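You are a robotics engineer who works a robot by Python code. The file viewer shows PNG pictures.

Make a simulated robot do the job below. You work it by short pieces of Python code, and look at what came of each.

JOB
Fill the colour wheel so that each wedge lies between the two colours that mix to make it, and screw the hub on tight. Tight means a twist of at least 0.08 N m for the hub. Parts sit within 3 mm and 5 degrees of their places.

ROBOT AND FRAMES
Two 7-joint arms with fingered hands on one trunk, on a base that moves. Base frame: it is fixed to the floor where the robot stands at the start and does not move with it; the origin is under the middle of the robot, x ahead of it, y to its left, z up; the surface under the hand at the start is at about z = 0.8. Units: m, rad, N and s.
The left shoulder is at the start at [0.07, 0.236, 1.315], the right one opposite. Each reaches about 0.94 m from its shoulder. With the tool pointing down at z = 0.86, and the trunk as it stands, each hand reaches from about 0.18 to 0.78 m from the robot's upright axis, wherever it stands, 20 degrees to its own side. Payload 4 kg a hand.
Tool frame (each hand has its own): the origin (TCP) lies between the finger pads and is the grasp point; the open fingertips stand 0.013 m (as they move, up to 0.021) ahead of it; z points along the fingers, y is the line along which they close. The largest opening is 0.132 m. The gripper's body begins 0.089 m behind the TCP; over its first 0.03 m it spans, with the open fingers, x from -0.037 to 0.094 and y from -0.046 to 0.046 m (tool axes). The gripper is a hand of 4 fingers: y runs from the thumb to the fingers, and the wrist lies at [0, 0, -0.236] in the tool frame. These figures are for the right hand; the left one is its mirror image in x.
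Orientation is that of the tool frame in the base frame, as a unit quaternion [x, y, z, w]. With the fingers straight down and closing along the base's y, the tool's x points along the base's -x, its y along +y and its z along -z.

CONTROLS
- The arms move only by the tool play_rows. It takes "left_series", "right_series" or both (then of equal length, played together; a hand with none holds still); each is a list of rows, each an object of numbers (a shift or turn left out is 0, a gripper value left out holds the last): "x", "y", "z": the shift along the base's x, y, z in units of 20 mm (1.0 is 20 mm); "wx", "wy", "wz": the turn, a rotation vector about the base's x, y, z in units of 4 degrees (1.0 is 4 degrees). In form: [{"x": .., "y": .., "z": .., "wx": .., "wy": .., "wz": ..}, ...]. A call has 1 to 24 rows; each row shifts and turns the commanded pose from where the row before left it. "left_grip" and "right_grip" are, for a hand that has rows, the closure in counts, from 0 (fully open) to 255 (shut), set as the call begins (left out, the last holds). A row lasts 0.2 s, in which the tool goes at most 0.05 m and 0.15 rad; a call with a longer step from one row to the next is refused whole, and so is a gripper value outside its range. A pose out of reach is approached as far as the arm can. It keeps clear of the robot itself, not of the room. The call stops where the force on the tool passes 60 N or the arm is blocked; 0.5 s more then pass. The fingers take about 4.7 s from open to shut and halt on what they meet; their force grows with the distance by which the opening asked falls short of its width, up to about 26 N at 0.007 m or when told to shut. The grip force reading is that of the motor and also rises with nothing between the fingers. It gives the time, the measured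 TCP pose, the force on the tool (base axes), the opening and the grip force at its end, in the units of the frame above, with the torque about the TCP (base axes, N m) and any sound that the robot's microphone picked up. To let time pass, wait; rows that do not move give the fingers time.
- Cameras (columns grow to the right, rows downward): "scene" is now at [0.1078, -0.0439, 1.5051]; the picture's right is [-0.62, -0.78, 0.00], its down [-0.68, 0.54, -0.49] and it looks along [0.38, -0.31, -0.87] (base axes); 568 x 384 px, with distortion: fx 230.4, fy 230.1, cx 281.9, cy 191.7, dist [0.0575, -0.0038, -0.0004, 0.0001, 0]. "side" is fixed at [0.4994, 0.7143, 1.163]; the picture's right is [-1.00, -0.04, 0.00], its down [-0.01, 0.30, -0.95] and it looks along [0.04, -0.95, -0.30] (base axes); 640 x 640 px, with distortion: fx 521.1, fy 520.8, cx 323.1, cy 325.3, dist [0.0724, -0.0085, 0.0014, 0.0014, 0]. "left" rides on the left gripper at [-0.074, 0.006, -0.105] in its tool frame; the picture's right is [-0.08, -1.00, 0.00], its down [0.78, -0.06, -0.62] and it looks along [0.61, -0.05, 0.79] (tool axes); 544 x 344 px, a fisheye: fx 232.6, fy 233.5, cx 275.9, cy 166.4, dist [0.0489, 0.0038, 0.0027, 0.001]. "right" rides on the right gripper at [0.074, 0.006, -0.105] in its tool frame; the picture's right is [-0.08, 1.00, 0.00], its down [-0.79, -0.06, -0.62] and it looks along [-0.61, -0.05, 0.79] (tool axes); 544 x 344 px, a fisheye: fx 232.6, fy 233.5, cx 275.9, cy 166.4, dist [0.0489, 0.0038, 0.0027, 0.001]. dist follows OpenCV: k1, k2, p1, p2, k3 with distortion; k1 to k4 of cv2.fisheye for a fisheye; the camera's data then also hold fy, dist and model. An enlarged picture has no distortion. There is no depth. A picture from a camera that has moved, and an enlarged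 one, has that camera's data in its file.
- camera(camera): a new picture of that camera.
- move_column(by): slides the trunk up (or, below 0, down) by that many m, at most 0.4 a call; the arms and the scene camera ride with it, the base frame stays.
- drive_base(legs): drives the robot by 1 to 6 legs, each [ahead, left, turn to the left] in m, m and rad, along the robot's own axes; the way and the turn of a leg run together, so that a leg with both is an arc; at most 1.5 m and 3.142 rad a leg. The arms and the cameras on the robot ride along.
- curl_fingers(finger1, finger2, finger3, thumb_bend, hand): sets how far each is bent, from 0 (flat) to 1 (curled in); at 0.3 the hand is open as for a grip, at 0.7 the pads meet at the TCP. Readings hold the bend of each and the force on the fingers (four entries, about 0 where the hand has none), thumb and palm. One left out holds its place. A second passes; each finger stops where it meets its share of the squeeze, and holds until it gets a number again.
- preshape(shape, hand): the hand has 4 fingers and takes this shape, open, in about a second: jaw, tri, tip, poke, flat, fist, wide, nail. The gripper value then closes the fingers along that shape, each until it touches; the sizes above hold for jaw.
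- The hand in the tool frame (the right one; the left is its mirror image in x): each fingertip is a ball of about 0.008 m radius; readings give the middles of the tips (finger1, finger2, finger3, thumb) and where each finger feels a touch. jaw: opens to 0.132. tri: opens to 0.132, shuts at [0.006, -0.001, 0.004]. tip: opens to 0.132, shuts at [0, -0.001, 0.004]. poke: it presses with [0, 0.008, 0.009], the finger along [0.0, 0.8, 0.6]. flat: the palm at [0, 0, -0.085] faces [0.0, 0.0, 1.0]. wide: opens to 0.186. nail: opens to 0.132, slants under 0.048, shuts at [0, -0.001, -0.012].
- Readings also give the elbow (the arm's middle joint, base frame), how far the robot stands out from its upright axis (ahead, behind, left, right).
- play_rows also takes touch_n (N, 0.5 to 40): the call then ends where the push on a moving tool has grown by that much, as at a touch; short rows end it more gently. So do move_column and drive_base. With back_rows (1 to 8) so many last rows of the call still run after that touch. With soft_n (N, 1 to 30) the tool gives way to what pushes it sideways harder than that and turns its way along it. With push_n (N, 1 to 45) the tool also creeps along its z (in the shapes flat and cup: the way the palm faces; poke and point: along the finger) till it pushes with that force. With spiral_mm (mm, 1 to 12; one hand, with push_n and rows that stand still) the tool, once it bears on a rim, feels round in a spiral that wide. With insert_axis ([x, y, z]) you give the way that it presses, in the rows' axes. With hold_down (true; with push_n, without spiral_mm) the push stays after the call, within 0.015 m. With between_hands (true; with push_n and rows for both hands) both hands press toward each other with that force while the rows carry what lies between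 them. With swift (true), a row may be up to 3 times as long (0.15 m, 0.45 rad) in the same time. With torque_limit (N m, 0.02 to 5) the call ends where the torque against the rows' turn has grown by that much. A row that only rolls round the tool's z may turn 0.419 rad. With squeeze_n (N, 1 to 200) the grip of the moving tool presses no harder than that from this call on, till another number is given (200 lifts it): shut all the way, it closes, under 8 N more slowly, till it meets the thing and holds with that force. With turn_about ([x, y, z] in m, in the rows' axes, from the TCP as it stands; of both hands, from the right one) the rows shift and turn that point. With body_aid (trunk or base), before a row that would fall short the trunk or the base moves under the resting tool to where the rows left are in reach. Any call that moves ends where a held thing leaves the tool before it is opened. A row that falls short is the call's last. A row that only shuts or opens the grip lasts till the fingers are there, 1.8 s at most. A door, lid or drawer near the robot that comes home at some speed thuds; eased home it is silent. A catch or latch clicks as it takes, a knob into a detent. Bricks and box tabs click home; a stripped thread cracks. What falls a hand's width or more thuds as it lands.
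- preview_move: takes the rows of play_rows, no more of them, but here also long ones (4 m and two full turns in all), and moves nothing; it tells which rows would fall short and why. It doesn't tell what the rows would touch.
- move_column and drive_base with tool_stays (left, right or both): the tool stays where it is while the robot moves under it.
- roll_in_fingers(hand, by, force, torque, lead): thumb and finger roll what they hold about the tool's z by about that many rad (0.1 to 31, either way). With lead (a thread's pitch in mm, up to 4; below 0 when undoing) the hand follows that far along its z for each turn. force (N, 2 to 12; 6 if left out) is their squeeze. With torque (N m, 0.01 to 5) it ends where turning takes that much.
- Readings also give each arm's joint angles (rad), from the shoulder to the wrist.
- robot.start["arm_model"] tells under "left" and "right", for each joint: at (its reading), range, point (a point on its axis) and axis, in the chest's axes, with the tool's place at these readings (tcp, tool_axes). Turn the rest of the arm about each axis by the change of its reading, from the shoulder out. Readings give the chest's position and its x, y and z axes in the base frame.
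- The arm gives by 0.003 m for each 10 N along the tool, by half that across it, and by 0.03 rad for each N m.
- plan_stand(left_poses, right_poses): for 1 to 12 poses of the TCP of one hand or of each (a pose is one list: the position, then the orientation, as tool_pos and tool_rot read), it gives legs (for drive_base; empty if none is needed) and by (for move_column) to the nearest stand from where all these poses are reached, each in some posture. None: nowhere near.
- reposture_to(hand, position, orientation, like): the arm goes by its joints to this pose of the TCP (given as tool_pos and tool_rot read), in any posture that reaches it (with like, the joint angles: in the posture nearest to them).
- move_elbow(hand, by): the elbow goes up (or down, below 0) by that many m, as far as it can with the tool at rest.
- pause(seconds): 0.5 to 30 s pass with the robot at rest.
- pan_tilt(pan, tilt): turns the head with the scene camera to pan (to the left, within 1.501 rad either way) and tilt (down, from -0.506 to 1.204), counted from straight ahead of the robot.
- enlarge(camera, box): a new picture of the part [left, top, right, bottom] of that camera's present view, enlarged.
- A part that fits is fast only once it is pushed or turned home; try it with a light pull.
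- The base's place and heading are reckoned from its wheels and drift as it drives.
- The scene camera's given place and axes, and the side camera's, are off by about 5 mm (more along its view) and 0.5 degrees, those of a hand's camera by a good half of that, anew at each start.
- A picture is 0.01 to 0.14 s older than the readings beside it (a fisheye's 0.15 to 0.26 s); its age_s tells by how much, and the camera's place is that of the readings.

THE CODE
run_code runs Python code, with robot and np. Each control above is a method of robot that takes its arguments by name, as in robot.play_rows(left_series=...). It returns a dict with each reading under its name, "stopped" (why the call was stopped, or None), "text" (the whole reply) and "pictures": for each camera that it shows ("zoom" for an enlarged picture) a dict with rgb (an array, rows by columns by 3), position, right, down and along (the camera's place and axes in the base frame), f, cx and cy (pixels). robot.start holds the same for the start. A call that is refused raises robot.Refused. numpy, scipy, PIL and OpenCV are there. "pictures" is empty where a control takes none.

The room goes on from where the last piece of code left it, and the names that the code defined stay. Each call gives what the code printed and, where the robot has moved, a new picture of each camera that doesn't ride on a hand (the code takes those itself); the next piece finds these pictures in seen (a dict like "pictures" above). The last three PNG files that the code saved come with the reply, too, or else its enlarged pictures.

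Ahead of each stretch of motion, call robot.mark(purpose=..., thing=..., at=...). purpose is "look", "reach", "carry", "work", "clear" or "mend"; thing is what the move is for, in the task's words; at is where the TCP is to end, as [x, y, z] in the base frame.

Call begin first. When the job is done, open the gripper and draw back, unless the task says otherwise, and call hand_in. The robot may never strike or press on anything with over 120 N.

Request:
begin()

```text
The code runs in /workdir/runs/start0.
clock: 0.0
left_tool_pos: [0.4824, 0.0565, 1.1289]
left_tool_rot: [0.0, 1.0, 0.001, -0.001]
left_wrist_force: [0.5, 0.5, 0.1]
left_ft_torque: [-0.02, 0.0, 0.0]
left_grip_width: 0.1319
left_finger_force: 0.1
left_shape: jaw
left_bend: [0.3, 0.3, 0.3, 0.3]
left_finger forces: [0.0, 0.1, 0.0, 0.0, 0.1, 0.1]
left_fingertips: [[-0.0229, 0.0742, 0.0048], [0.0002, 0.0736, 0.0053], [0.0227, 0.074, 0.0051], [0.0003, -0.076, 0.0041]]
left_joint angles: [2.152, 0.326, -1.906, 1.854, -1.285, 0.487, -1.637]
left_elbow: [0.3598, 0.3221, 1.4911]
right_tool_pos: [0.4324, -0.3565, 1.0538]
right_tool_rot: [0.0, 1.0, 0.001, 0.0]
right_wrist_force: [0.4, -0.2, -0.3]
right_ft_torque: [0.02, 0.05, -0.01]
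right_grip_width: 0.1316
right_finger_force: 0.0
right_shape: jaw
right_bend: [0.3, 0.3, 0.3, 0.3]
right_finger forces: [0.0, 0.0, 0.0, 0.0, 0.1, 0.1]
right_fingertips: [[0.0225, 0.0738, 0.005], [0.0003, 0.0738, 0.0053], [-0.0235, 0.0741, 0.0046], [0.0004, -0.0752, 0.0036]]
right_joint angles: [-0.6, 2.168, 0.487, 2.149, -1.134, 0.293, 0.962]
right_elbow: [0.213, -0.5162, 1.4709]
trunk travel left (down, up): [-0.794, 0.146]
robot x, y, heading: [-0.0003, -0.0041, -0.006]
stands out: [0.582, 0.288, 0.385, 0.601]
chest position: [0.0041, -0.0021, 1.3155]
chest axes: [[1.0, 0.0, -0.0033], [0.0, 1.0, 0.0012], [0.0033, -0.0012, 1.0]]
head pan, tilt: [-0.674, 1.058]
at 0 s; pictures: scene, side
```

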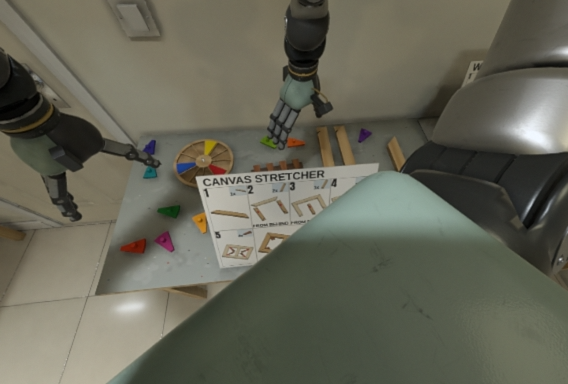

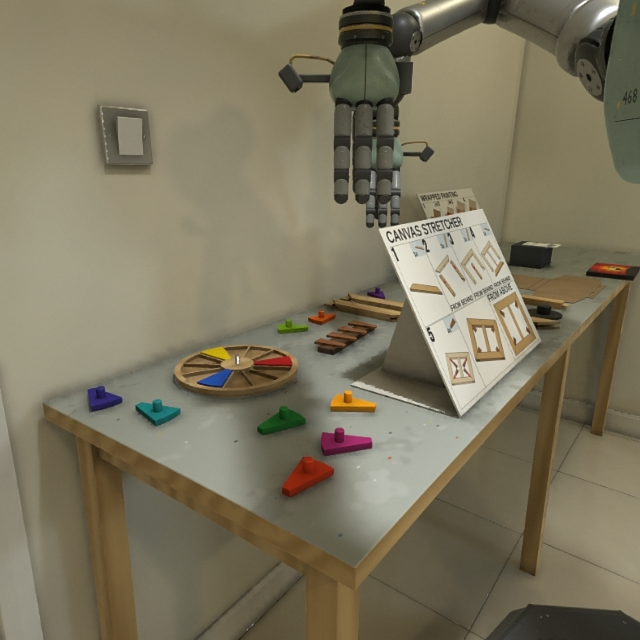

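```python
from PIL import Image
import cv2
def save(p,name):
    Image.fromarray(np.asarray(p['rgb']).astype(np.uint8)).save(name)
print(robot.start.keys())
print({k:(v.keys()) for k,v in robot.start['pictures'].items()})
r=robot.enlarge(camera='side',box=[160,290,320,450]); save(r['pictures']['zoom'],'a.png')
print({k:v for k,v in r['pictures']['zoom'].items() if k!='rgb'}, r['pictures']['zoom']['rgb'].shape)
r=robot.enlarge(camera='scene',box=[160,120,256,200]); save(r['pictures']['zoom'],'b.png')
r=robot.enlarge(camera='scene',box=[100,100,420,310]); save(r['pictures']['zoom'],'c.png')
print({k:v for k,v in r['pictures']['zoom'].items() if k!='rgb'}, r['pictures']['zoom']['rgb'].shape)
```

```text
dict_keys(['stopped', 'text', 'clock', 'left_tool_pos', 'left_tool_rot', 'left_wrist_force', 'left_ft_torque', 'left_grip_width', 'left_finger_force', 'left_shape', 'left_bend', 'left_finger forces', 'left_fingertips', 'left_joint angles', 'left_elbow', 'right_tool_pos', 'right_tool_rot', 'right_wrist_force', 'right_ft_torque', 'right_grip_width', 'right_finger_force', 'right_shape', 'right_bend', 'right_finger forces', 'right_fingertips', 'right_joint angles', 'right_elbow', 'trunk travel left (down, up)', 'robot x, y, heading', 'stands out', 'chest position', 'chest axes', 'head pan, tilt', 'pictures', 'arm_model'])
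{'scene': dict_keys(['position', 'right', 'down', 'along', 'f', 'cx', 'cy', 'fy', 'dist', 'model', 'age_s', 'rgb']), 'right': dict_keys(['position', 'right', 'down', 'along', 'f', 'cx', 'cy', 'fy', 'dist', 'model', 'age_s', 'rgb']), 'left': dict_keys(['position', 'right', 'down', 'along', 'f', 'cx', 'cy', 'fy', 'dist', 'model', 'age_s', 'rgb']), 'side': dict_keys(['position', 'right', 'down', 'along', 'f', 'cx', 'cy', 'fy', 'dist', 'model', 'age_s', 'rgb'])}
{'position': array([0.4994, 0.7143, 1.163 ]), 'right': array([-0.999, -0.044,  0.   ]), 'down': array([-0.0132,  0.2991, -0.9541]), 'along': array([ 0.042 , -0.9532, -0.2994]), 'f': 2091.8, 'cx': 651.7, 'cy': 141.7, 'age_s': 0.048} (640, 640, 3)
{'position': array([ 0.1078, -0.0439,  1.5051]), 'right': array([-0.624 , -0.7814,  0.0011]), 'down': array([-0.6825,  0.5443, -0.4877]), 'along': array([ 0.3805, -0.3051, -0.873 ]), 'f': 419.9, 'cx': 321.1, 'cy': 167.8, 'age_s': 0.045} (383, 568, 3)
at 0 s; pictures: a.png, b.png, c.png
```

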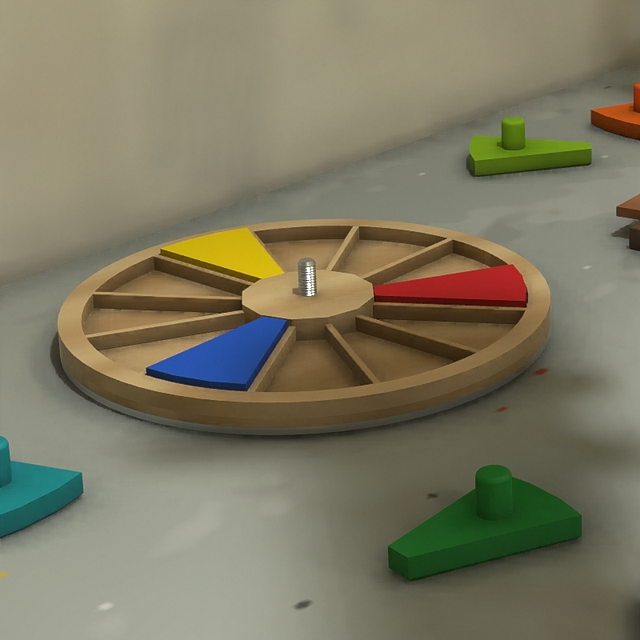

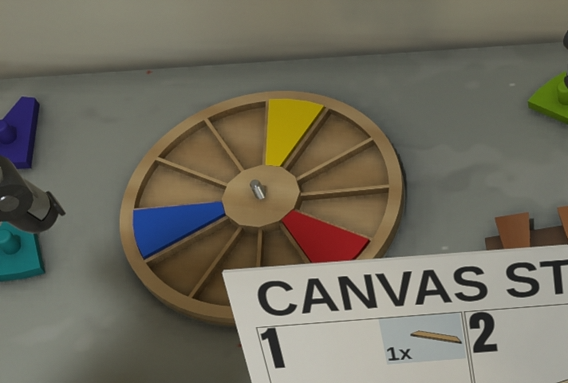

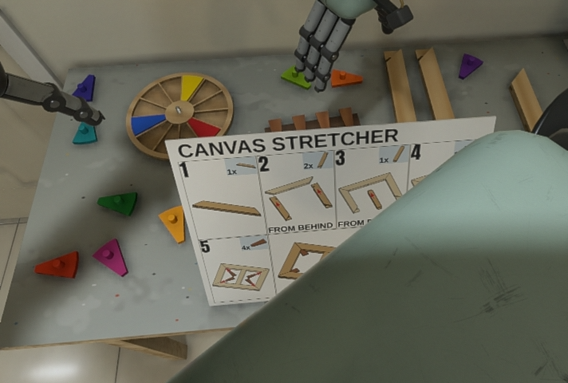

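```python
def up(p,name,s=2):
    im=Image.fromarray(np.asarray(p['rgb']).astype(np.uint8)); im.resize((im.width*s,im.height*s),Image.LANCZOS).save(name)
r=robot.camera(camera='left'); PL0=r['pictures']['left']; up(PL0,'a.png')
r=robot.camera(camera='right'); PR0=r['pictures']['right']; up(PR0,'b.png')
r=robot.enlarge(camera='side',box=[260,180,640,440]); save(r['pictures']['zoom'],'c.png')
print({k:v for k,v in PL0.items() if k!='rgb'})
print({k:v for k,v in PR0.items() if k!='rgb'})
print(robot.start['arm_model'])
```

```text
{'position': array([0.5546, 0.0608, 1.2353]), 'right': array([ 0.0768, -0.997 , -0.0022]), 'down': array([-0.7843, -0.0617,  0.6173]), 'along': array([-0.6156, -0.0458, -0.7868]), 'f': 232.6, 'cx': 275.9, 'cy': 166.4, 'fy': 233.5, 'dist': array([0.0489, 0.0038, 0.0027, 0.001 ]), 'model': 'fisheye', 'age_s': 0.216}
{'position': array([ 0.3575, -0.3513,  1.1582]), 'right': array([0.0778, 0.997 , 0.0024]), 'down': array([ 0.7852, -0.0627,  0.6161]), 'along': array([ 0.6144, -0.0461, -0.7876]), 'f': 232.6, 'cx': 275.9, 'cy': 166.4, 'fy': 233.5, 'dist': array([0.0489, 0.0038, 0.0027, 0.001 ]), 'model': 'fisheye', 'age_s': 0.206}
{'left': {'at': [2.15182, 0.3269, -1.9066, 1.85424, -1.28386, 0.48607, -1.63677], 'range': [[-1.15192, 2.96706], [-0.40143, 2.56563], [-2.56563, 2.56563], [0.03491, 2.51327], [-1.46608, 1.46608], [-2.00713, 2.00713], [-3.00197, 3.00197]], 'point': [[0.0657, 0.1638, 0.0003], [0.0657, 0.237, 0.0002], [0.148, 0.2705, 0.0546], [0.3537, 0.3207, 0.1782], [0.4364, 0.0568, 0.1234], [0.4733, 0.0591, 0.0542], [0.4736, 0.0591, -0.0008]], 'axis': [[0.0, -1.0, 0.0012], [-0.5516, 0.001, 0.8341], [-0.7899, -0.3216, -0.5221], [0.4326, 0.3112, -0.8462], [-0.88, -0.0587, -0.4714], [-0.066, 0.9978, -0.0012], [-0.0048, 0.0008, 1.0]], 'slides': [False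, False, False, False, False, False, False], 'tcp': [0.4744, 0.0589, -0.1821], 'tool_axes': [[-1.0, 0.0, -0.0048], [0.0, 1.0, -0.0008], [0.0048, -0.0008, -1.0]]}, 'right': {'at': [-0.59952, 2.16805, 0.48782, 2.14885, -1.13377, 0.29391, 0.96098], 'range': [[-1.15192, 2.96706], [-0.40143, 2.56563], [-2.56563, 2.56563], [0.03491, 2.51327], [-1.46608, 1.46608], [-2.00713, 2.00713], [-3.00197, 3.00197]], 'point': [[0.0657, -0.1607, 0.0007], [0.0657, -0.234, 0.0008], [0.0986, -0.3201, 0.0494], [0.2052, -0.5128, 0.1572], [0.404, -0.3417, 0.0538], [0.4231, -0.3547, -0.0212], [0.4234, -0.3548, -0.0762]], 'axis': [[0.0, -1.0, 0.0012], [-0.8274, 0.0006, 0.5616], [0.3159, -0.8263, 0.4663], [0.0224, 0.4978, 0.867], [0.7828, -0.5481, 0.2945], [0.5729, 0.8196, 0.0027], [0.0057, -0.0007, -1.0]], 'slides': [False, False, False, False, False, False, False], 'tcp': [0.4244, -0.3549, -0.2575], 'tool_axes': [[-1.0, 0.0002, -0.0057], [0.0002, 1.0, -0.0007], [0.0057, -0.0007, -1.0]]}}
at 0 s; pictures: a.png, b.png, c.png
```

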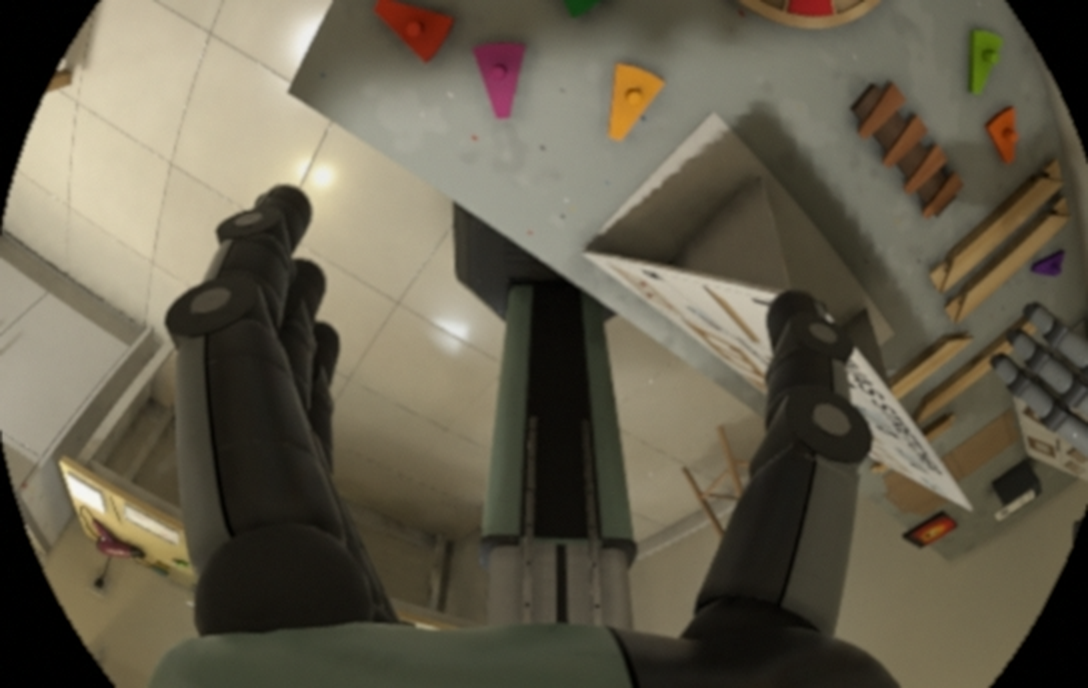

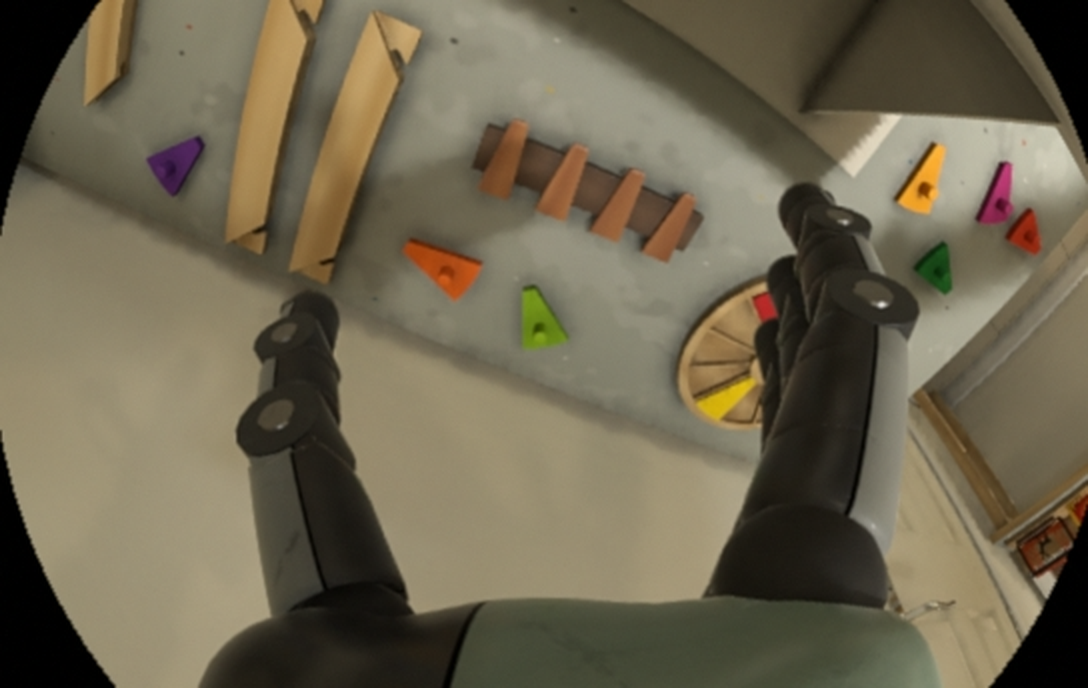

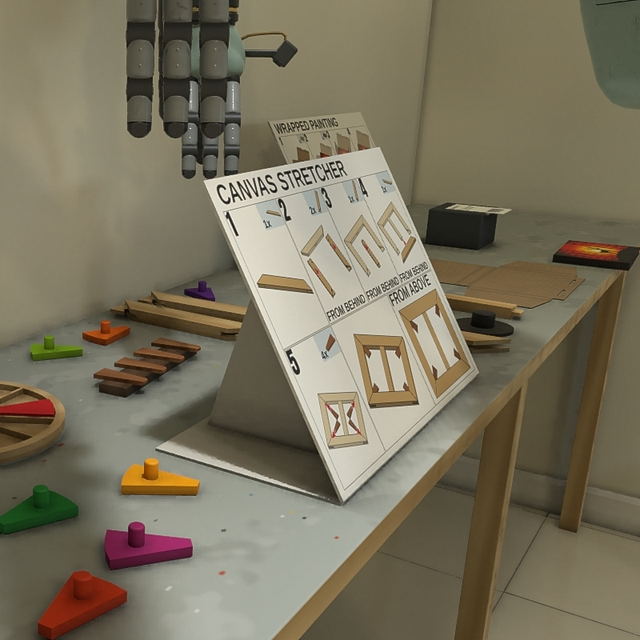

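```python
r=robot.enlarge(camera='side',box=[495,265,600,370]); Z1=r['pictures']['zoom']; save(Z1,'a.png')
r=robot.enlarge(camera='side',box=[245,375,385,515]); Z2=r['pictures']['zoom']; save(Z2,'b.png')
r=robot.enlarge(camera='side',box=[80,350,190,460]); Z3=r['pictures']['zoom']; save(Z3,'c.png')
```

```text
at 0 s; pictures: a.png, b.png, c.png
```

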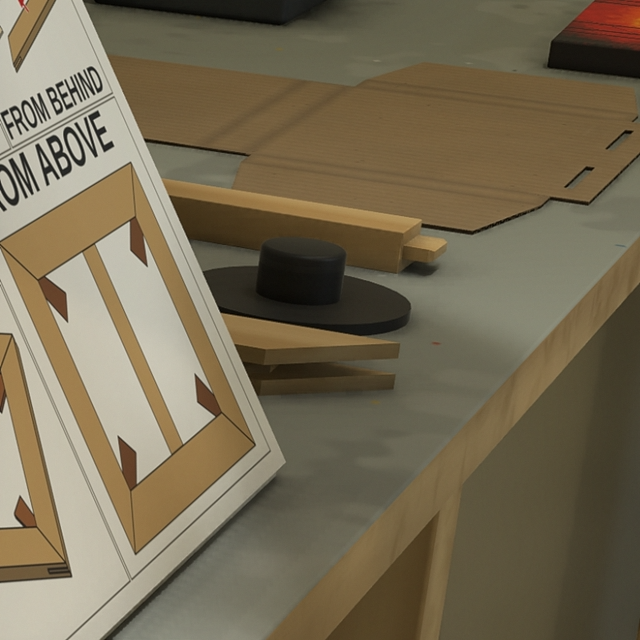

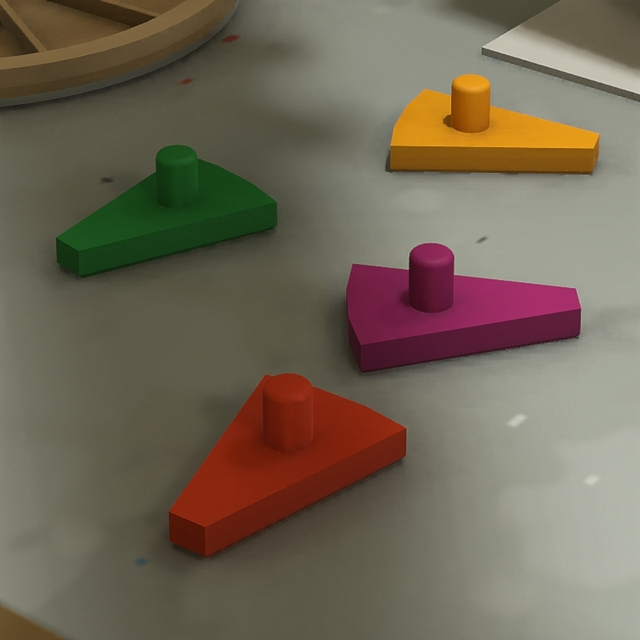

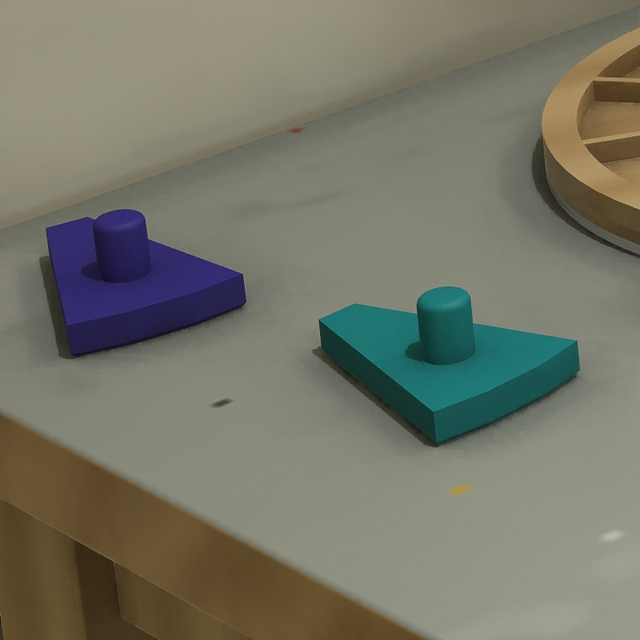

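```python
from scipy.spatial.transform import Rotation as Rot
from scipy.optimize import least_squares
np.set_printoptions(precision=4,suppress=True,linewidth=150)
def camR(p):
    R=np.stack([p['right'],p['down'],p['along']],1).astype(float)
    U,_,Vt=np.linalg.svd(R); return U@Vt
def K(p): return np.array([[p['f'],0,p['cx']],[0,p.get('fy',p['f']),p['cy']],[0,0,1.]])
def rays(p,uv):
    uv=np.asarray(uv,float).reshape(-1,1,2)
    if p.get('model')=='fisheye':
        n=cv2.fisheye.undistortPoints(uv,K(p),np.asarray(p['dist'],float).reshape(4,1))
    elif 'dist' in p:
        n=cv2.undistortPointsIter(uv,K(p),np.asarray(p['dist'],float),None,None,(3,50,1e-10))
    else:
        n=(uv-[p['cx'],p['cy']])/p['f']
    n=n.reshape(-1,2); d=np.c_[n,np.ones(len(n))]@camR(p).T
    return d/np.linalg.norm(d,axis=1,keepdims=True)
def onz(p,uv,z):
    d=rays(p,uv); o=np.asarray(p['position']); t=(z-o[2])/d[:,2]
    return (o+d*t[:,None]).squeeze()
def proj(p,X):
    X=np.asarray(X,float).reshape(-1,3); c=(X-np.asarray(p['position']))@camR(p)
    fx=p['f'];fy=p.get('fy',fx)
    if p.get('model')=='fisheye':
        r=np.hypot(c[:,0],c[:,1]); th=np.arctan2(r,c[:,2]); k=p['dist']
        td=th*(1+k[0]*th**2+k[1]*th**4+k[2]*th**6+k[3]*th**8); s=td/np.maximum(r,1e-12)
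        x=c[:,0]*s;y=c[:,1]*s
    else:
        x=c[:,0]/c[:,2];y=c[:,1]/c[:,2]
        if 'dist' in p:
            k1,k2,p1,p2,k3=p['dist'];r2=x*x+y*y;rad=1+k1*r2+k2*r2*r2+k3*r2**3
            x,y=x*rad+2*p1*x*y+p2*(r2+2*x*x), y*rad+p1*(r2+2*y*y)+2*p2*x*y
    return np.c_[x*fx+p['cx'],y*fy+p['cy']]
def tri(obs):
    A=np.zeros((3,3));b=np.zeros(3);L=[]
    for p,uv in obs:
        d=rays(p,uv)[0];o=np.asarray(p['position']);M=np.eye(3)-np.outer(d,d);A+=M;b+=M@o;L.append((M,o))
    X=np.linalg.solve(A,b); return X,[round(float(np.linalg.norm(M@(X-o))),4) for M,o in L]
def ortho(p,x0,x1,y0,y1,z,res=0.001):
    # picture up = +x, picture left = +y
    xs=np.arange(x1,x0,-res);ys=np.arange(y1,y0,-res)
    XX,YY=np.meshgrid(xs,ys,indexing='ij')
    P=np.c_[XX.ravel(),YY.ravel(),np.full(XX.size,z)]
    uv=proj(p,P).reshape(len(xs),len(ys),2).astype(np.float32)
    return cv2.remap(np.asarray(p['rgb']).astype(np.uint8),uv[...,0],uv[...,1],cv2.INTER_CUBIC)
SC0=robot.start['pictures']['scene'];SD0=robot.start['pictures']['side']
ZW_side=robot.enlarge(camera='side',box=[160,290,320,450])['pictures']['zoom']
ZW_sc=robot.enlarge(camera='scene',box=[160,120,256,200])['pictures']['zoom']
print('screw top',tri([(ZW_side,(307,261)),(ZW_sc,(254,184))]))
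print('red corner',tri([(ZW_side,(514,265)),(ZW_sc,(369,239))]))
print('blue corner',tri([(ZW_side,(147,370)),(ZW_sc,(134,210))]))
print('yellow corner',tri([(ZW_side,(247,227)),(ZW_sc,(324,105))]))
print('YO peg',tri([(Z2,(471,82)),(PL0,(634/2,96/2)),(PR0,(931/2,193/2))]))
print('hub',onz(Z1,(300,297),0.805))
ims=[ortho(p,-0.1,0.95,-0.75,0.45,0.81,0.0015) for p in (SC0,SD0,PL0,PR0)]
for im in ims:
    for x in np.arange(-0.1,0.95,0.1):
        r_=int((0.95-x)/0.0015); cv2.line(im,(0,r_),(800,r_),(255,255,255),1); cv2.putText(im,f'{x:.1f}',(2,r_-2),0,0.4,(255,255,0))
    for y in np.arange(-0.7,0.45,0.1):
        c_=int((0.45-y)/0.0015); cv2.line(im,(c_,0),(c_,700),(255,255,255),1); cv2.putText(im,f'{y:.1f}',(c_+2,12),0,0.4,(255,255,0))
Image.fromarray(ims[0]).save('a.png');Image.fromarray(ims[1]).save('b.png');Image.fromarray(np.hstack(ims[2:])).save('c.png')
```

```text
screw top (array([ 0.6872, -0.1399,  0.8362]), [0.0021, 0.0021])
red corner (array([ 0.6015, -0.1842,  0.8196]), [0.0013, 0.0013])
blue corner (array([ 0.7372, -0.0587,  0.8188]), [0.002, 0.002])
yellow corner (array([ 0.7347, -0.225 ,  0.8211]), [0.0016, 0.0016])
YO peg (array([ 0.4916, -0.0156,  0.8239]), [0.0037, 0.0029, 0.0045])
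hub [ 0.0174 -0.5441  0.805 ]
at 0 s; pictures: a.png, b.png, c.png
```

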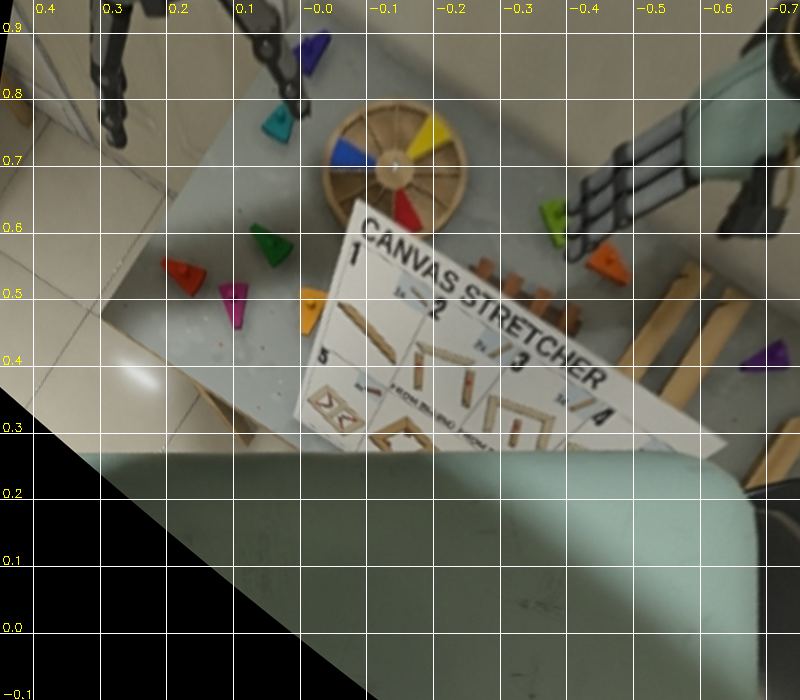

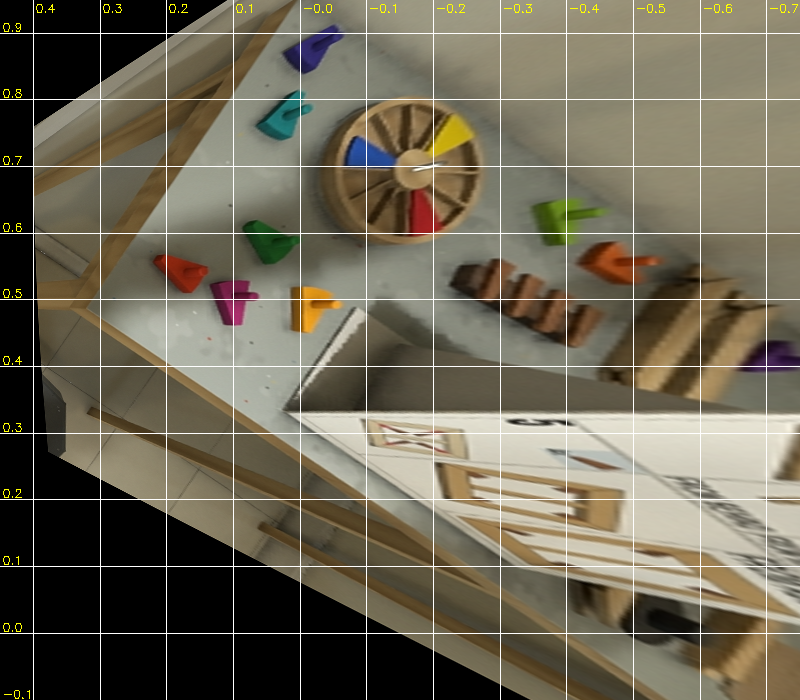

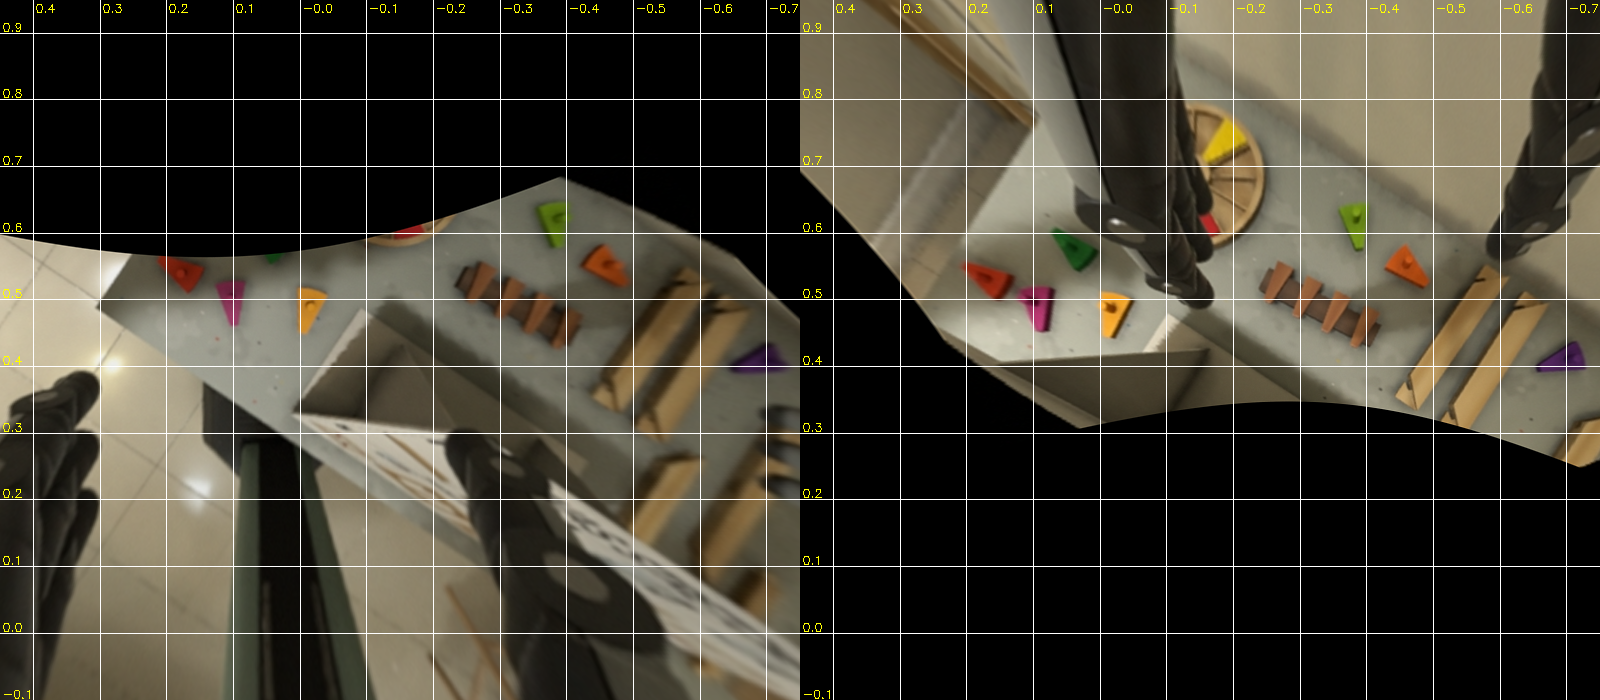

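```python
ZA=robot.enlarge(camera='side',box=[70,80,180,190])['pictures']['zoom']
ZB=robot.enlarge(camera='scene',box=[90,0,190,68])['pictures']['zoom']
ZC=robot.enlarge(camera='left',box=[130,20,400,290])['pictures']['zoom']
save(ZA,'a.png');save(ZB,'b.png');up(ZC,'c.png')
print(ZC['rgb'].shape,{k:v for k,v in ZC.items() if k!='rgb'})
```

```text
(544, 544, 3) {'position': array([0.5546, 0.0608, 1.2353]), 'right': array([ 0.0768, -0.997 , -0.0022]), 'down': array([-0.7843, -0.0617,  0.6173]), 'along': array([-0.6156, -0.0458, -0.7868]), 'f': 369.2, 'cx': 299.2, 'cy': 300.3, 'age_s': 0.216}
at 0 s; pictures: a.png, b.png, c.png
```

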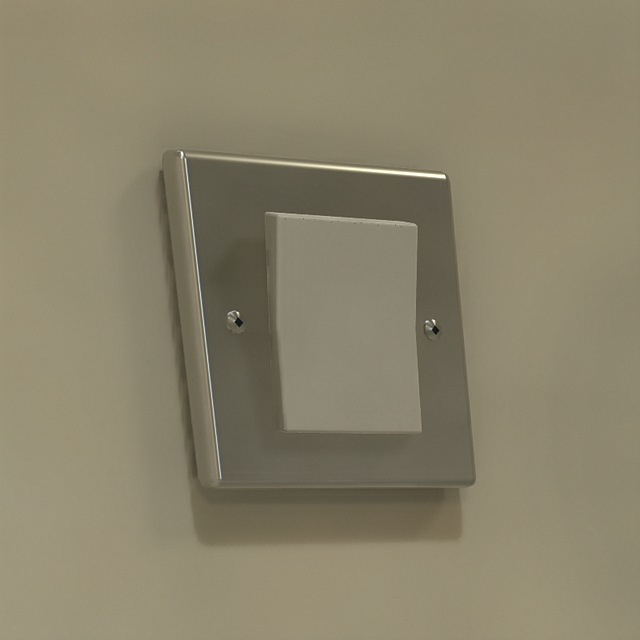

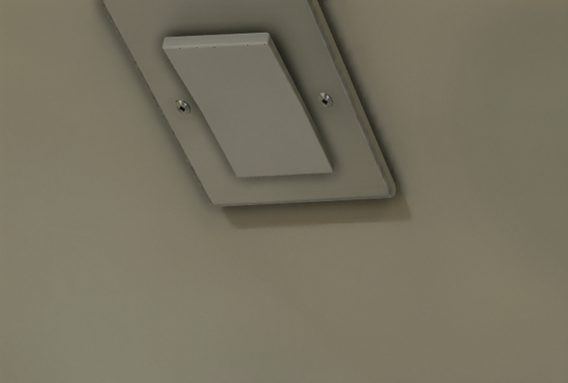

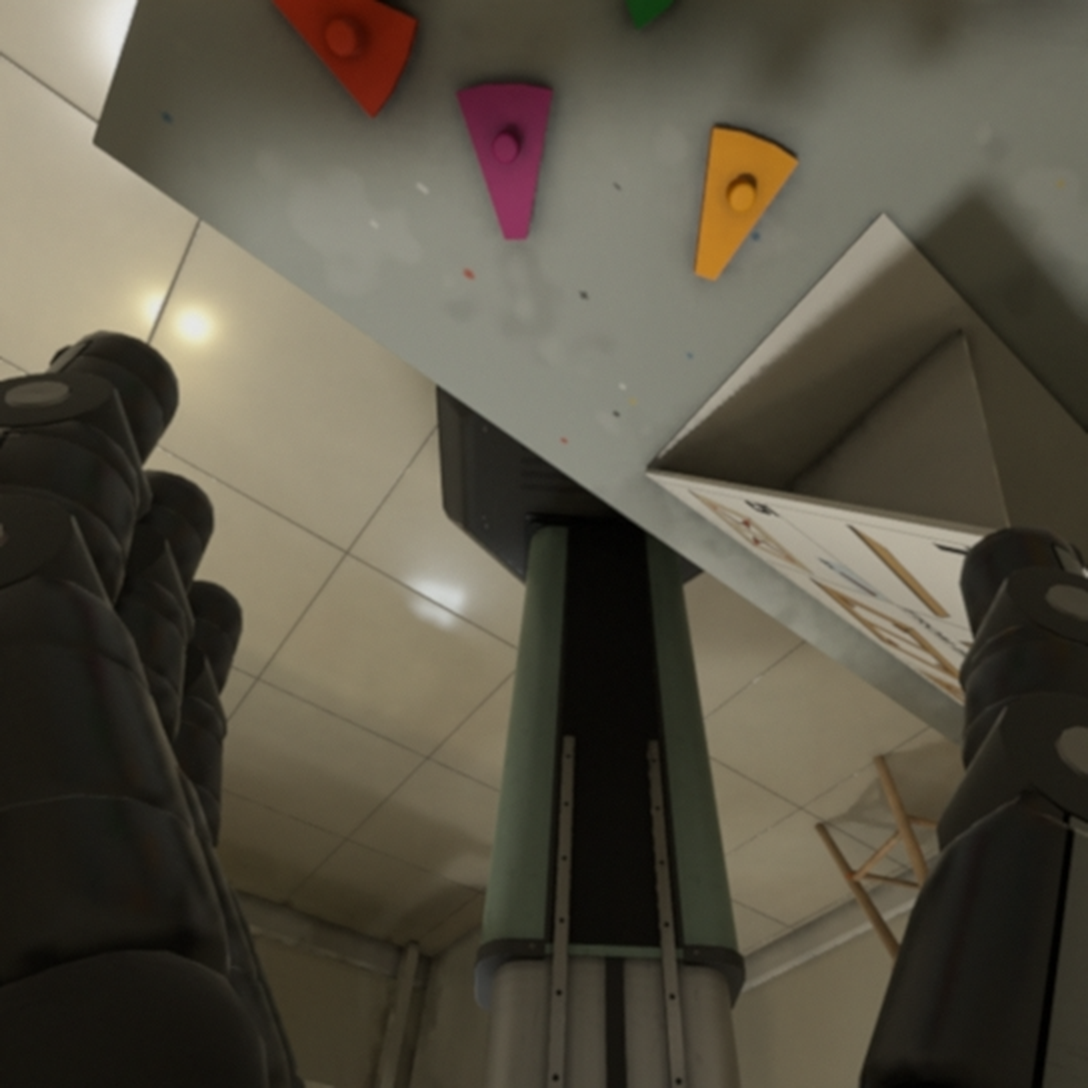

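```python
print('switch screws',tri([(ZA,(236,322)),(ZB,(183,107))]),tri([(ZA,(434,329)),(ZB,(326,100))]))
print('table corner FL',tri([(SD0,(355,568)),(ZC,(47,71)),(SC0,(96,295))]))
for a,b in [((141,562),(167/2,118/2)),((517,421),(422/2,188/2)),((591,480),(374/2,224/2)),((482,240),(617/2,186/2))]:
    print('spot',tri([(Z2,a),(ZC,b)]))
print('table corner BL',onz(SD0,(44,404),0.8),onz(SC0,(142,133),0.8))
print('table corner FR',onz(SD0,(630,281),0.8))
print('front edge',onz(ZC,[(47,71),(218,192),(479,367)],0.8))
print('sign top L',tri([(SD0,(379,229)),(SC0,(196,176))]),'top R',tri([(SD0,(483,209)),(SC0,(378,163))]))
print('sign bottom L',onz(SD0,(460,416),0.8),'R',onz(SD0,(541,342),0.8),'back L',onz(SD0,(352,385),0.8))
print('legs',onz(SD0,[(528,575),(597,434)],0.0))
for z in (0.2,0.25,0.3,0.35):
    print(z,'base',onz(ZC,[(218,194),(222,255),(262,290),(265,262),(325,262),(350,286)],z)[:,:2].round(3).tolist(), onz(SD0,[(527,605),(487,638),(639,612)],z)[:,:2].round(3).tolist())
for y in (0,0.1): 
    d=rays(SD0,[(605,100),(612,160),(635,182)]);o=SD0['position'];print('chest',o+d*((y-o[1])/d[:,1])[:,None])
r=robot.enlarge(camera='side',box=[260,0,640,260]); save(r['pictures']['zoom'],'a.png')
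ZR=robot.enlarge(camera='right',box=[40,20,300,200])['pictures']['zoom']; up(ZR,'b.png')
r=robot.enlarge(camera='side',box=[0,340,300,640]); save(r['pictures']['zoom'],'c.png')
```

```text
switch screws (array([ 0.8686, -0.1485,  1.1969]), [0.0017, 0.0017]) (array([ 0.8339, -0.2001,  1.1972]), [0.0015, 0.0015])
table corner FL (array([0.4854, 0.3093, 0.7963]), [0.0028, 0.0042, 0.0053])
spot (array([0.5364, 0.258 , 0.8391]), [0.0314, 0.0314])
spot (array([0.4803, 0.1477, 0.8025]), [0.0006, 0.0006])
spot (array([0.4615, 0.1743, 0.8025]), [0.0008, 0.0008])
spot (array([0.4891, 0.047 , 0.8026]), [0.0007, 0.0007])
table corner BL [ 0.9652 -0.0159  0.8   ] [ 0.9711 -0.0223  0.8   ]
table corner FR [-0.377  -0.9432  0.8   ]
front edge [[ 0.4872  0.3117  0.8   ]
 [ 0.3735  0.147   0.8   ]
 [ 0.0912 -0.2884  0.8   ]]
sign top L (array([ 0.4508, -0.0715,  1.0671]), [0.0003, 0.0003]) top R (array([ 0.2179, -0.4175,  1.067 ]), [0.0017, 0.0017])
sign bottom L [0.3269 0.0001 0.8   ] R [ 0.0911 -0.3459  0.8   ] back L [ 0.4862 -0.1043  0.8   ]
legs [[-0.0413 -0.5839  0.    ]
 [-0.6161 -1.4413  0.    ]]
0.2 base [[0.118, 0.266], [-0.088, 0.265], [-0.22, 0.134], [-0.104, 0.125], [-0.089, -0.072], [-0.179, -0.17]] [[0.084, -0.271], [0.195, -0.18], [-0.154, -0.272]]
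0.25 base [[0.139, 0.256], [-0.057, 0.255], [-0.183, 0.13], [-0.072, 0.122], [-0.058, -0.065], [-0.144, -0.159]] [[0.105, -0.22], [0.211, -0.133], [-0.12, -0.221]]
0.3 base [[0.16, 0.246], [-0.026, 0.246], [-0.145, 0.126], [-0.041, 0.119], [-0.027, -0.059], [-0.108, -0.147]] [[0.127, -0.169], [0.227, -0.087], [-0.086, -0.17]]
0.35 base [[0.181, 0.237], [0.005, 0.236], [-0.108, 0.123], [-0.009, 0.116], [0.004, -0.053], [-0.073, -0.136]] [[0.149, -0.117], [0.243, -0.04], [-0.052, -0.119]]
chest [[0.1909 0.     1.2288]
 [0.1705 0.     1.1602]
 [0.1385 0.     1.1335]]
chest [[0.2341 0.1    1.2196]
 [0.2165 0.1    1.1606]
 [0.1891 0.1    1.1376]]
at 0 s; pictures: a.png, b.png, c.png
```

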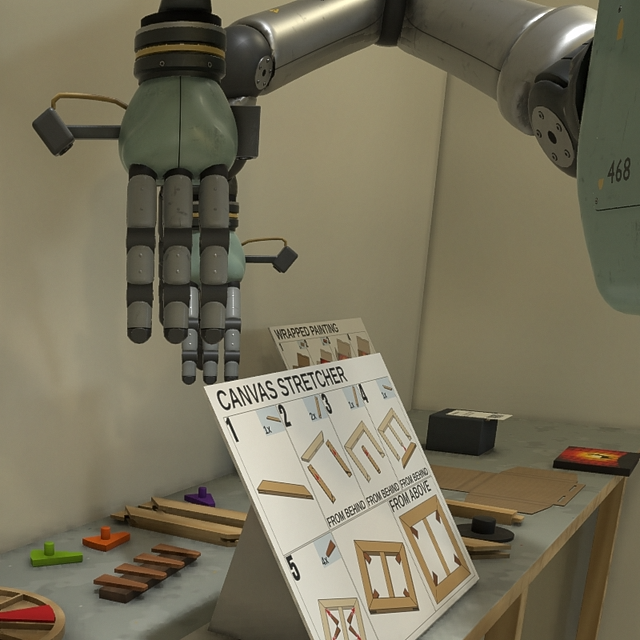

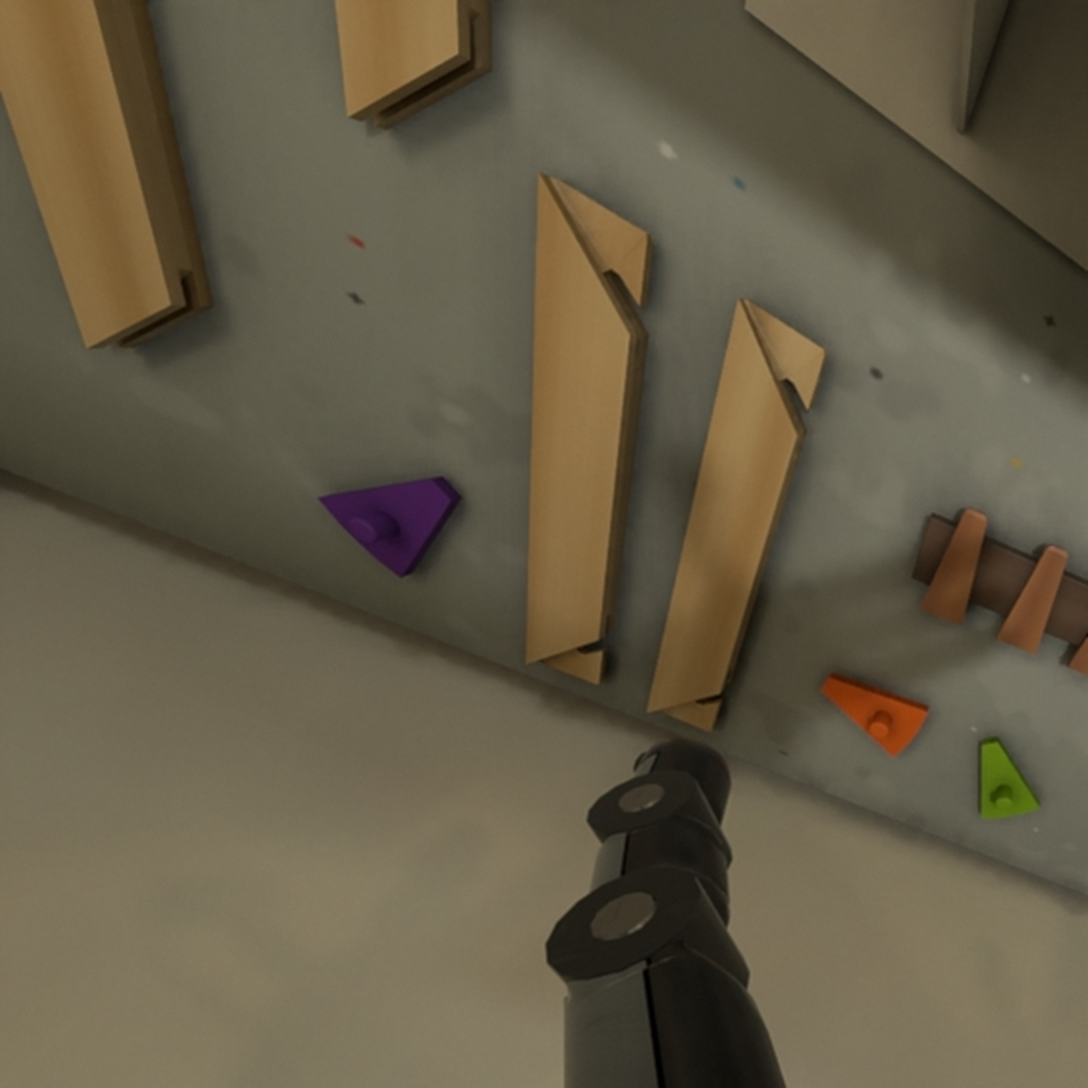

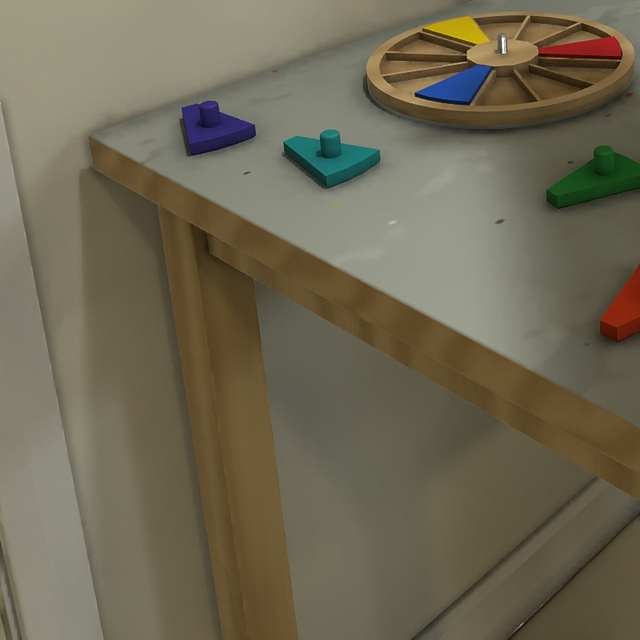

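```python
AM=robot.start['arm_model']
def fk(h,q):
    m=AM[h];R=np.eye(3);t=np.zeros(3);pts=[]
    for i in range(7):
        p=np.array(m['point'][i]);a=np.array(m['axis'][i]);a=a/np.linalg.norm(a)
        pts.append(R@p+t)
        Ri=cv2.Rodrigues(a*(q[i]-m['at'][i]))[0]
        t=R@(p-Ri@p)+t;R=R@Ri
    return R@np.array(m['tcp'])+t, R@np.array(m['tool_axes']).T, np.array(pts)
def Rz(a):
    a=np.radians(a);return np.array([[np.cos(a),-np.sin(a),0],[np.sin(a),np.cos(a),0],[0,0,1]])
R0=np.diag([-1.,1,-1])
def toolR(h,phi): # phi = azimuth (deg, base) in which the hand camera stands out
    return Rz(phi if h=='left' else phi-180)@R0
def ik(h,p,R,q0,w=0.002):
    rg=np.array(AM[h]['range'])
    def f(q):
        pp,RR,_=fk(h,q); return np.r_[(pp-p),0.2*cv2.Rodrigues(RR@R.T)[0].ravel(),w*(q-q0)*np.array([1,1,1,1,1,1,0.1])]
    s=least_squares(f,np.clip(q0,rg[:,0]+.06,rg[:,1]-.06),bounds=(rg[:,0]+.05,rg[:,1]-.05),max_nfev=60)
    return s.x,np.linalg.norm(s.fun[:6])
TA=-34.2
NV=Rz(TA)[:,0];TV=Rz(TA)[:,1]
C0=np.array([0.688,-0.141,0.82])
def slotp(a,r=0.066): return C0+r*Rz(a)[:,0]
jobs={'indigo':('left',(0.866,-0.015),105,-40,180),'teal':('left',(0.76,0.035),45,-115,200),'green':('left',(0.58,0.04),15,150,50),
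'redorange':('left',(0.535,0.172),225,-15,130),'magenta':('left',(0.5,0.1),165,160,50),'yelloworange':('left',(0.49,-0.016),285,-65,130),
'yellowgreen':('right',(0.62,-0.38),345,-25,230),'orange':('right',(0.55,-0.46),255,-153,285),'violet':('right',(0.41,-0.70),135,-153,280),'hub':('right',(0.017,-0.544),None,90,130)}
def evalst(n0,t0,hd,dz):
    B=NV*n0+TV*t0+[0,0,1.3155+dz];Rb=Rz(hd);out=[]
    for k,(h,xy,a,d,psi) in jobs.items():
        for P,ph in ((np.r_[xy,0.82],psi+TA),(slotp(a) if a is not None else C0+[0,0,.02],psi+TA+d)):
            q0=np.array(AM[h]['at']);q0[6]=0
            q,e=ik(h,Rb.T@(P-B),Rb.T@toolR(h,ph),q0)
            el=Rb@fk(h,q)[2][3]+B
            out.append((k,e,q,np.array([el@NV,el@TV,el[2]])))
    return out
for st in [(0.12,0.08,-19,0),(0.14,0.08,-15,0)]:
    print(st)
    for k,e,q,el in evalst(*st): print(f'{k:13s} {e:.4f}',q.round(2),el.round(2))
```

```text
(0.12, 0.08, -19, 0)
indigo        0.0002 [ 1.45  0.08 -2.52  0.58 -0.82  0.66  0.57] [0.45 0.42 1.25]
indigo        0.0000 [ 1.57  0.26 -2.2   1.48 -0.94  0.05  0.28] [0.44 0.48 1.3 ]
teal          0.0000 [ 1.57  0.48 -2.22  1.36 -0.93  0.13  1.  ] [0.39 0.54 1.3 ]
teal          0.0000 [ 1.53  0.17 -2.21  1.17 -0.95  0.2  -0.84] [0.45 0.45 1.29]
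green         0.0000 [ 1.61  0.56 -2.28  1.99 -0.91 -0.23 -1.2 ] [0.37 0.57 1.31]
green         0.0000 [ 1.51  0.05 -2.23  0.98 -0.96  0.3   1.13] [0.46 0.41 1.27]
redorange     0.0001 [ 1.63  0.99 -2.42  2.22 -0.87 -0.42 -0.07] [0.25 0.65 1.31]
redorange     0.0000 [ 1.53 -0.05 -2.19  1.23 -0.97  0.16 -0.06] [0.47 0.38 1.29]
magenta       0.0000 [ 1.57  0.7  -2.36  2.25 -0.91 -0.46 -1.14] [0.34 0.6  1.3 ]
magenta       0.0000 [ 1.56  0.13 -2.19  1.51 -0.96  0.03  1.64] [0.45 0.44 1.3 ]
yelloworange  0.0000 [ 1.56  0.31 -2.26  2.09 -0.96 -0.33  0.54] [0.43 0.5  1.29]
yelloworange  0.0001 [ 1.49 -0.16 -2.28  0.87 -0.96  0.37 -1.1 ] [0.47 0.34 1.27]
yellowgreen   0.1156 [-1.1   2.52  0.39  1.89 -0.36  0.05  0.5 ] [ 0.56 -0.24  1.42]
yellowgreen   0.2580 [-1.1   2.52  0.63  2.   -0.3  -0.01  1.08] [ 0.56 -0.24  1.43]
orange        0.0690 [-1.1   2.52  0.25  1.84 -0.34  0.08 -0.52] [ 0.56 -0.25  1.42]
orange        0.1977 [-1.1   2.52  0.56  2.04 -0.33 -0.02  2.35] [ 0.56 -0.24  1.43]
violet        0.0334 [-1.1   2.25 -0.03  1.5  -0.29  0.29 -0.86] [ 0.52 -0.33  1.39]
violet        0.2375 [-1.1   2.52  0.63  2.17 -0.32 -0.06  2.53] [ 0.56 -0.24  1.43]
hub           0.0001 [-0.73  2.01 -1.17  2.07  0.35 -0.15  1.26] [ 0.42 -0.42  1.4 ]
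hub           0.2223 [-1.1   2.52  0.65  2.08 -0.34 -0.02  0.87] [ 0.56 -0.24  1.43]
(0.14, 0.08, -15, 0)
indigo        0.0002 [ 1.46  0.02 -2.51  0.62 -0.82  0.64  0.57] [0.45 0.43 1.25]
indigo        0.0000 [ 1.57  0.19 -2.2   1.49 -0.95  0.04  0.28] [0.44 0.48 1.3 ]
teal          0.0000 [ 1.57  0.42 -2.22  1.37 -0.93  0.12  1.  ] [0.39 0.55 1.3 ]
teal          0.0000 [ 1.53  0.11 -2.21  1.19 -0.96  0.19 -0.84] [0.45 0.45 1.29]
green         0.0000 [ 1.6   0.5  -2.27  2.   -0.92 -0.24 -1.2 ] [0.37 0.57 1.3 ]
green         0.0000 [ 1.51 -0.01 -2.23  1.   -0.97  0.28  1.13] [0.46 0.41 1.28]
redorange     0.0001 [ 1.62  0.93 -2.41  2.23 -0.88 -0.42 -0.08] [0.25 0.65 1.3 ]
redorange     0.0000 [ 1.53 -0.11 -2.19  1.25 -0.97  0.15 -0.06] [0.47 0.38 1.29]
magenta       0.0000 [ 1.56  0.64 -2.35  2.26 -0.92 -0.47 -1.15] [0.34 0.6  1.29]
magenta       0.0000 [ 1.56  0.07 -2.18  1.52 -0.96  0.02  1.64] [0.45 0.44 1.29]
yelloworange  0.0000 [ 1.55  0.25 -2.25  2.1  -0.97 -0.34  0.54] [0.43 0.5  1.29]
yelloworange  0.0001 [ 1.49 -0.22 -2.28  0.89 -0.96  0.35 -1.09] [0.47 0.34 1.27]
yellowgreen   0.0911 [-1.1   2.52  0.34  1.91 -0.36  0.04  0.56] [ 0.6  -0.21  1.42]
yellowgreen   0.2307 [-1.1   2.52  0.6   2.   -0.31 -0.01  1.14] [ 0.6  -0.21  1.43]
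orange        0.0471 [-1.1   2.52  0.18  1.87 -0.33  0.07 -0.46] [ 0.6  -0.22  1.42]
orange        0.1736 [-1.1   2.52  0.53  2.05 -0.35 -0.02  2.41] [ 0.6  -0.21  1.42]
violet        0.0109 [-1.1   2.15 -0.03  1.49 -0.35  0.31 -0.91] [ 0.55 -0.33  1.37]
violet        0.2167 [-1.1   2.52  0.6   2.18 -0.33 -0.07  2.59] [ 0.6  -0.21  1.43]
hub           0.0001 [-0.89  1.95 -1.22  2.05  0.57 -0.17  1.25] [ 0.47 -0.41  1.37]
hub           0.1981 [-1.1   2.52  0.62  2.09 -0.35 -0.03  0.93] [ 0.6  -0.21  1.43]
at 0 s; pictures: none, as the robot has not moved
```

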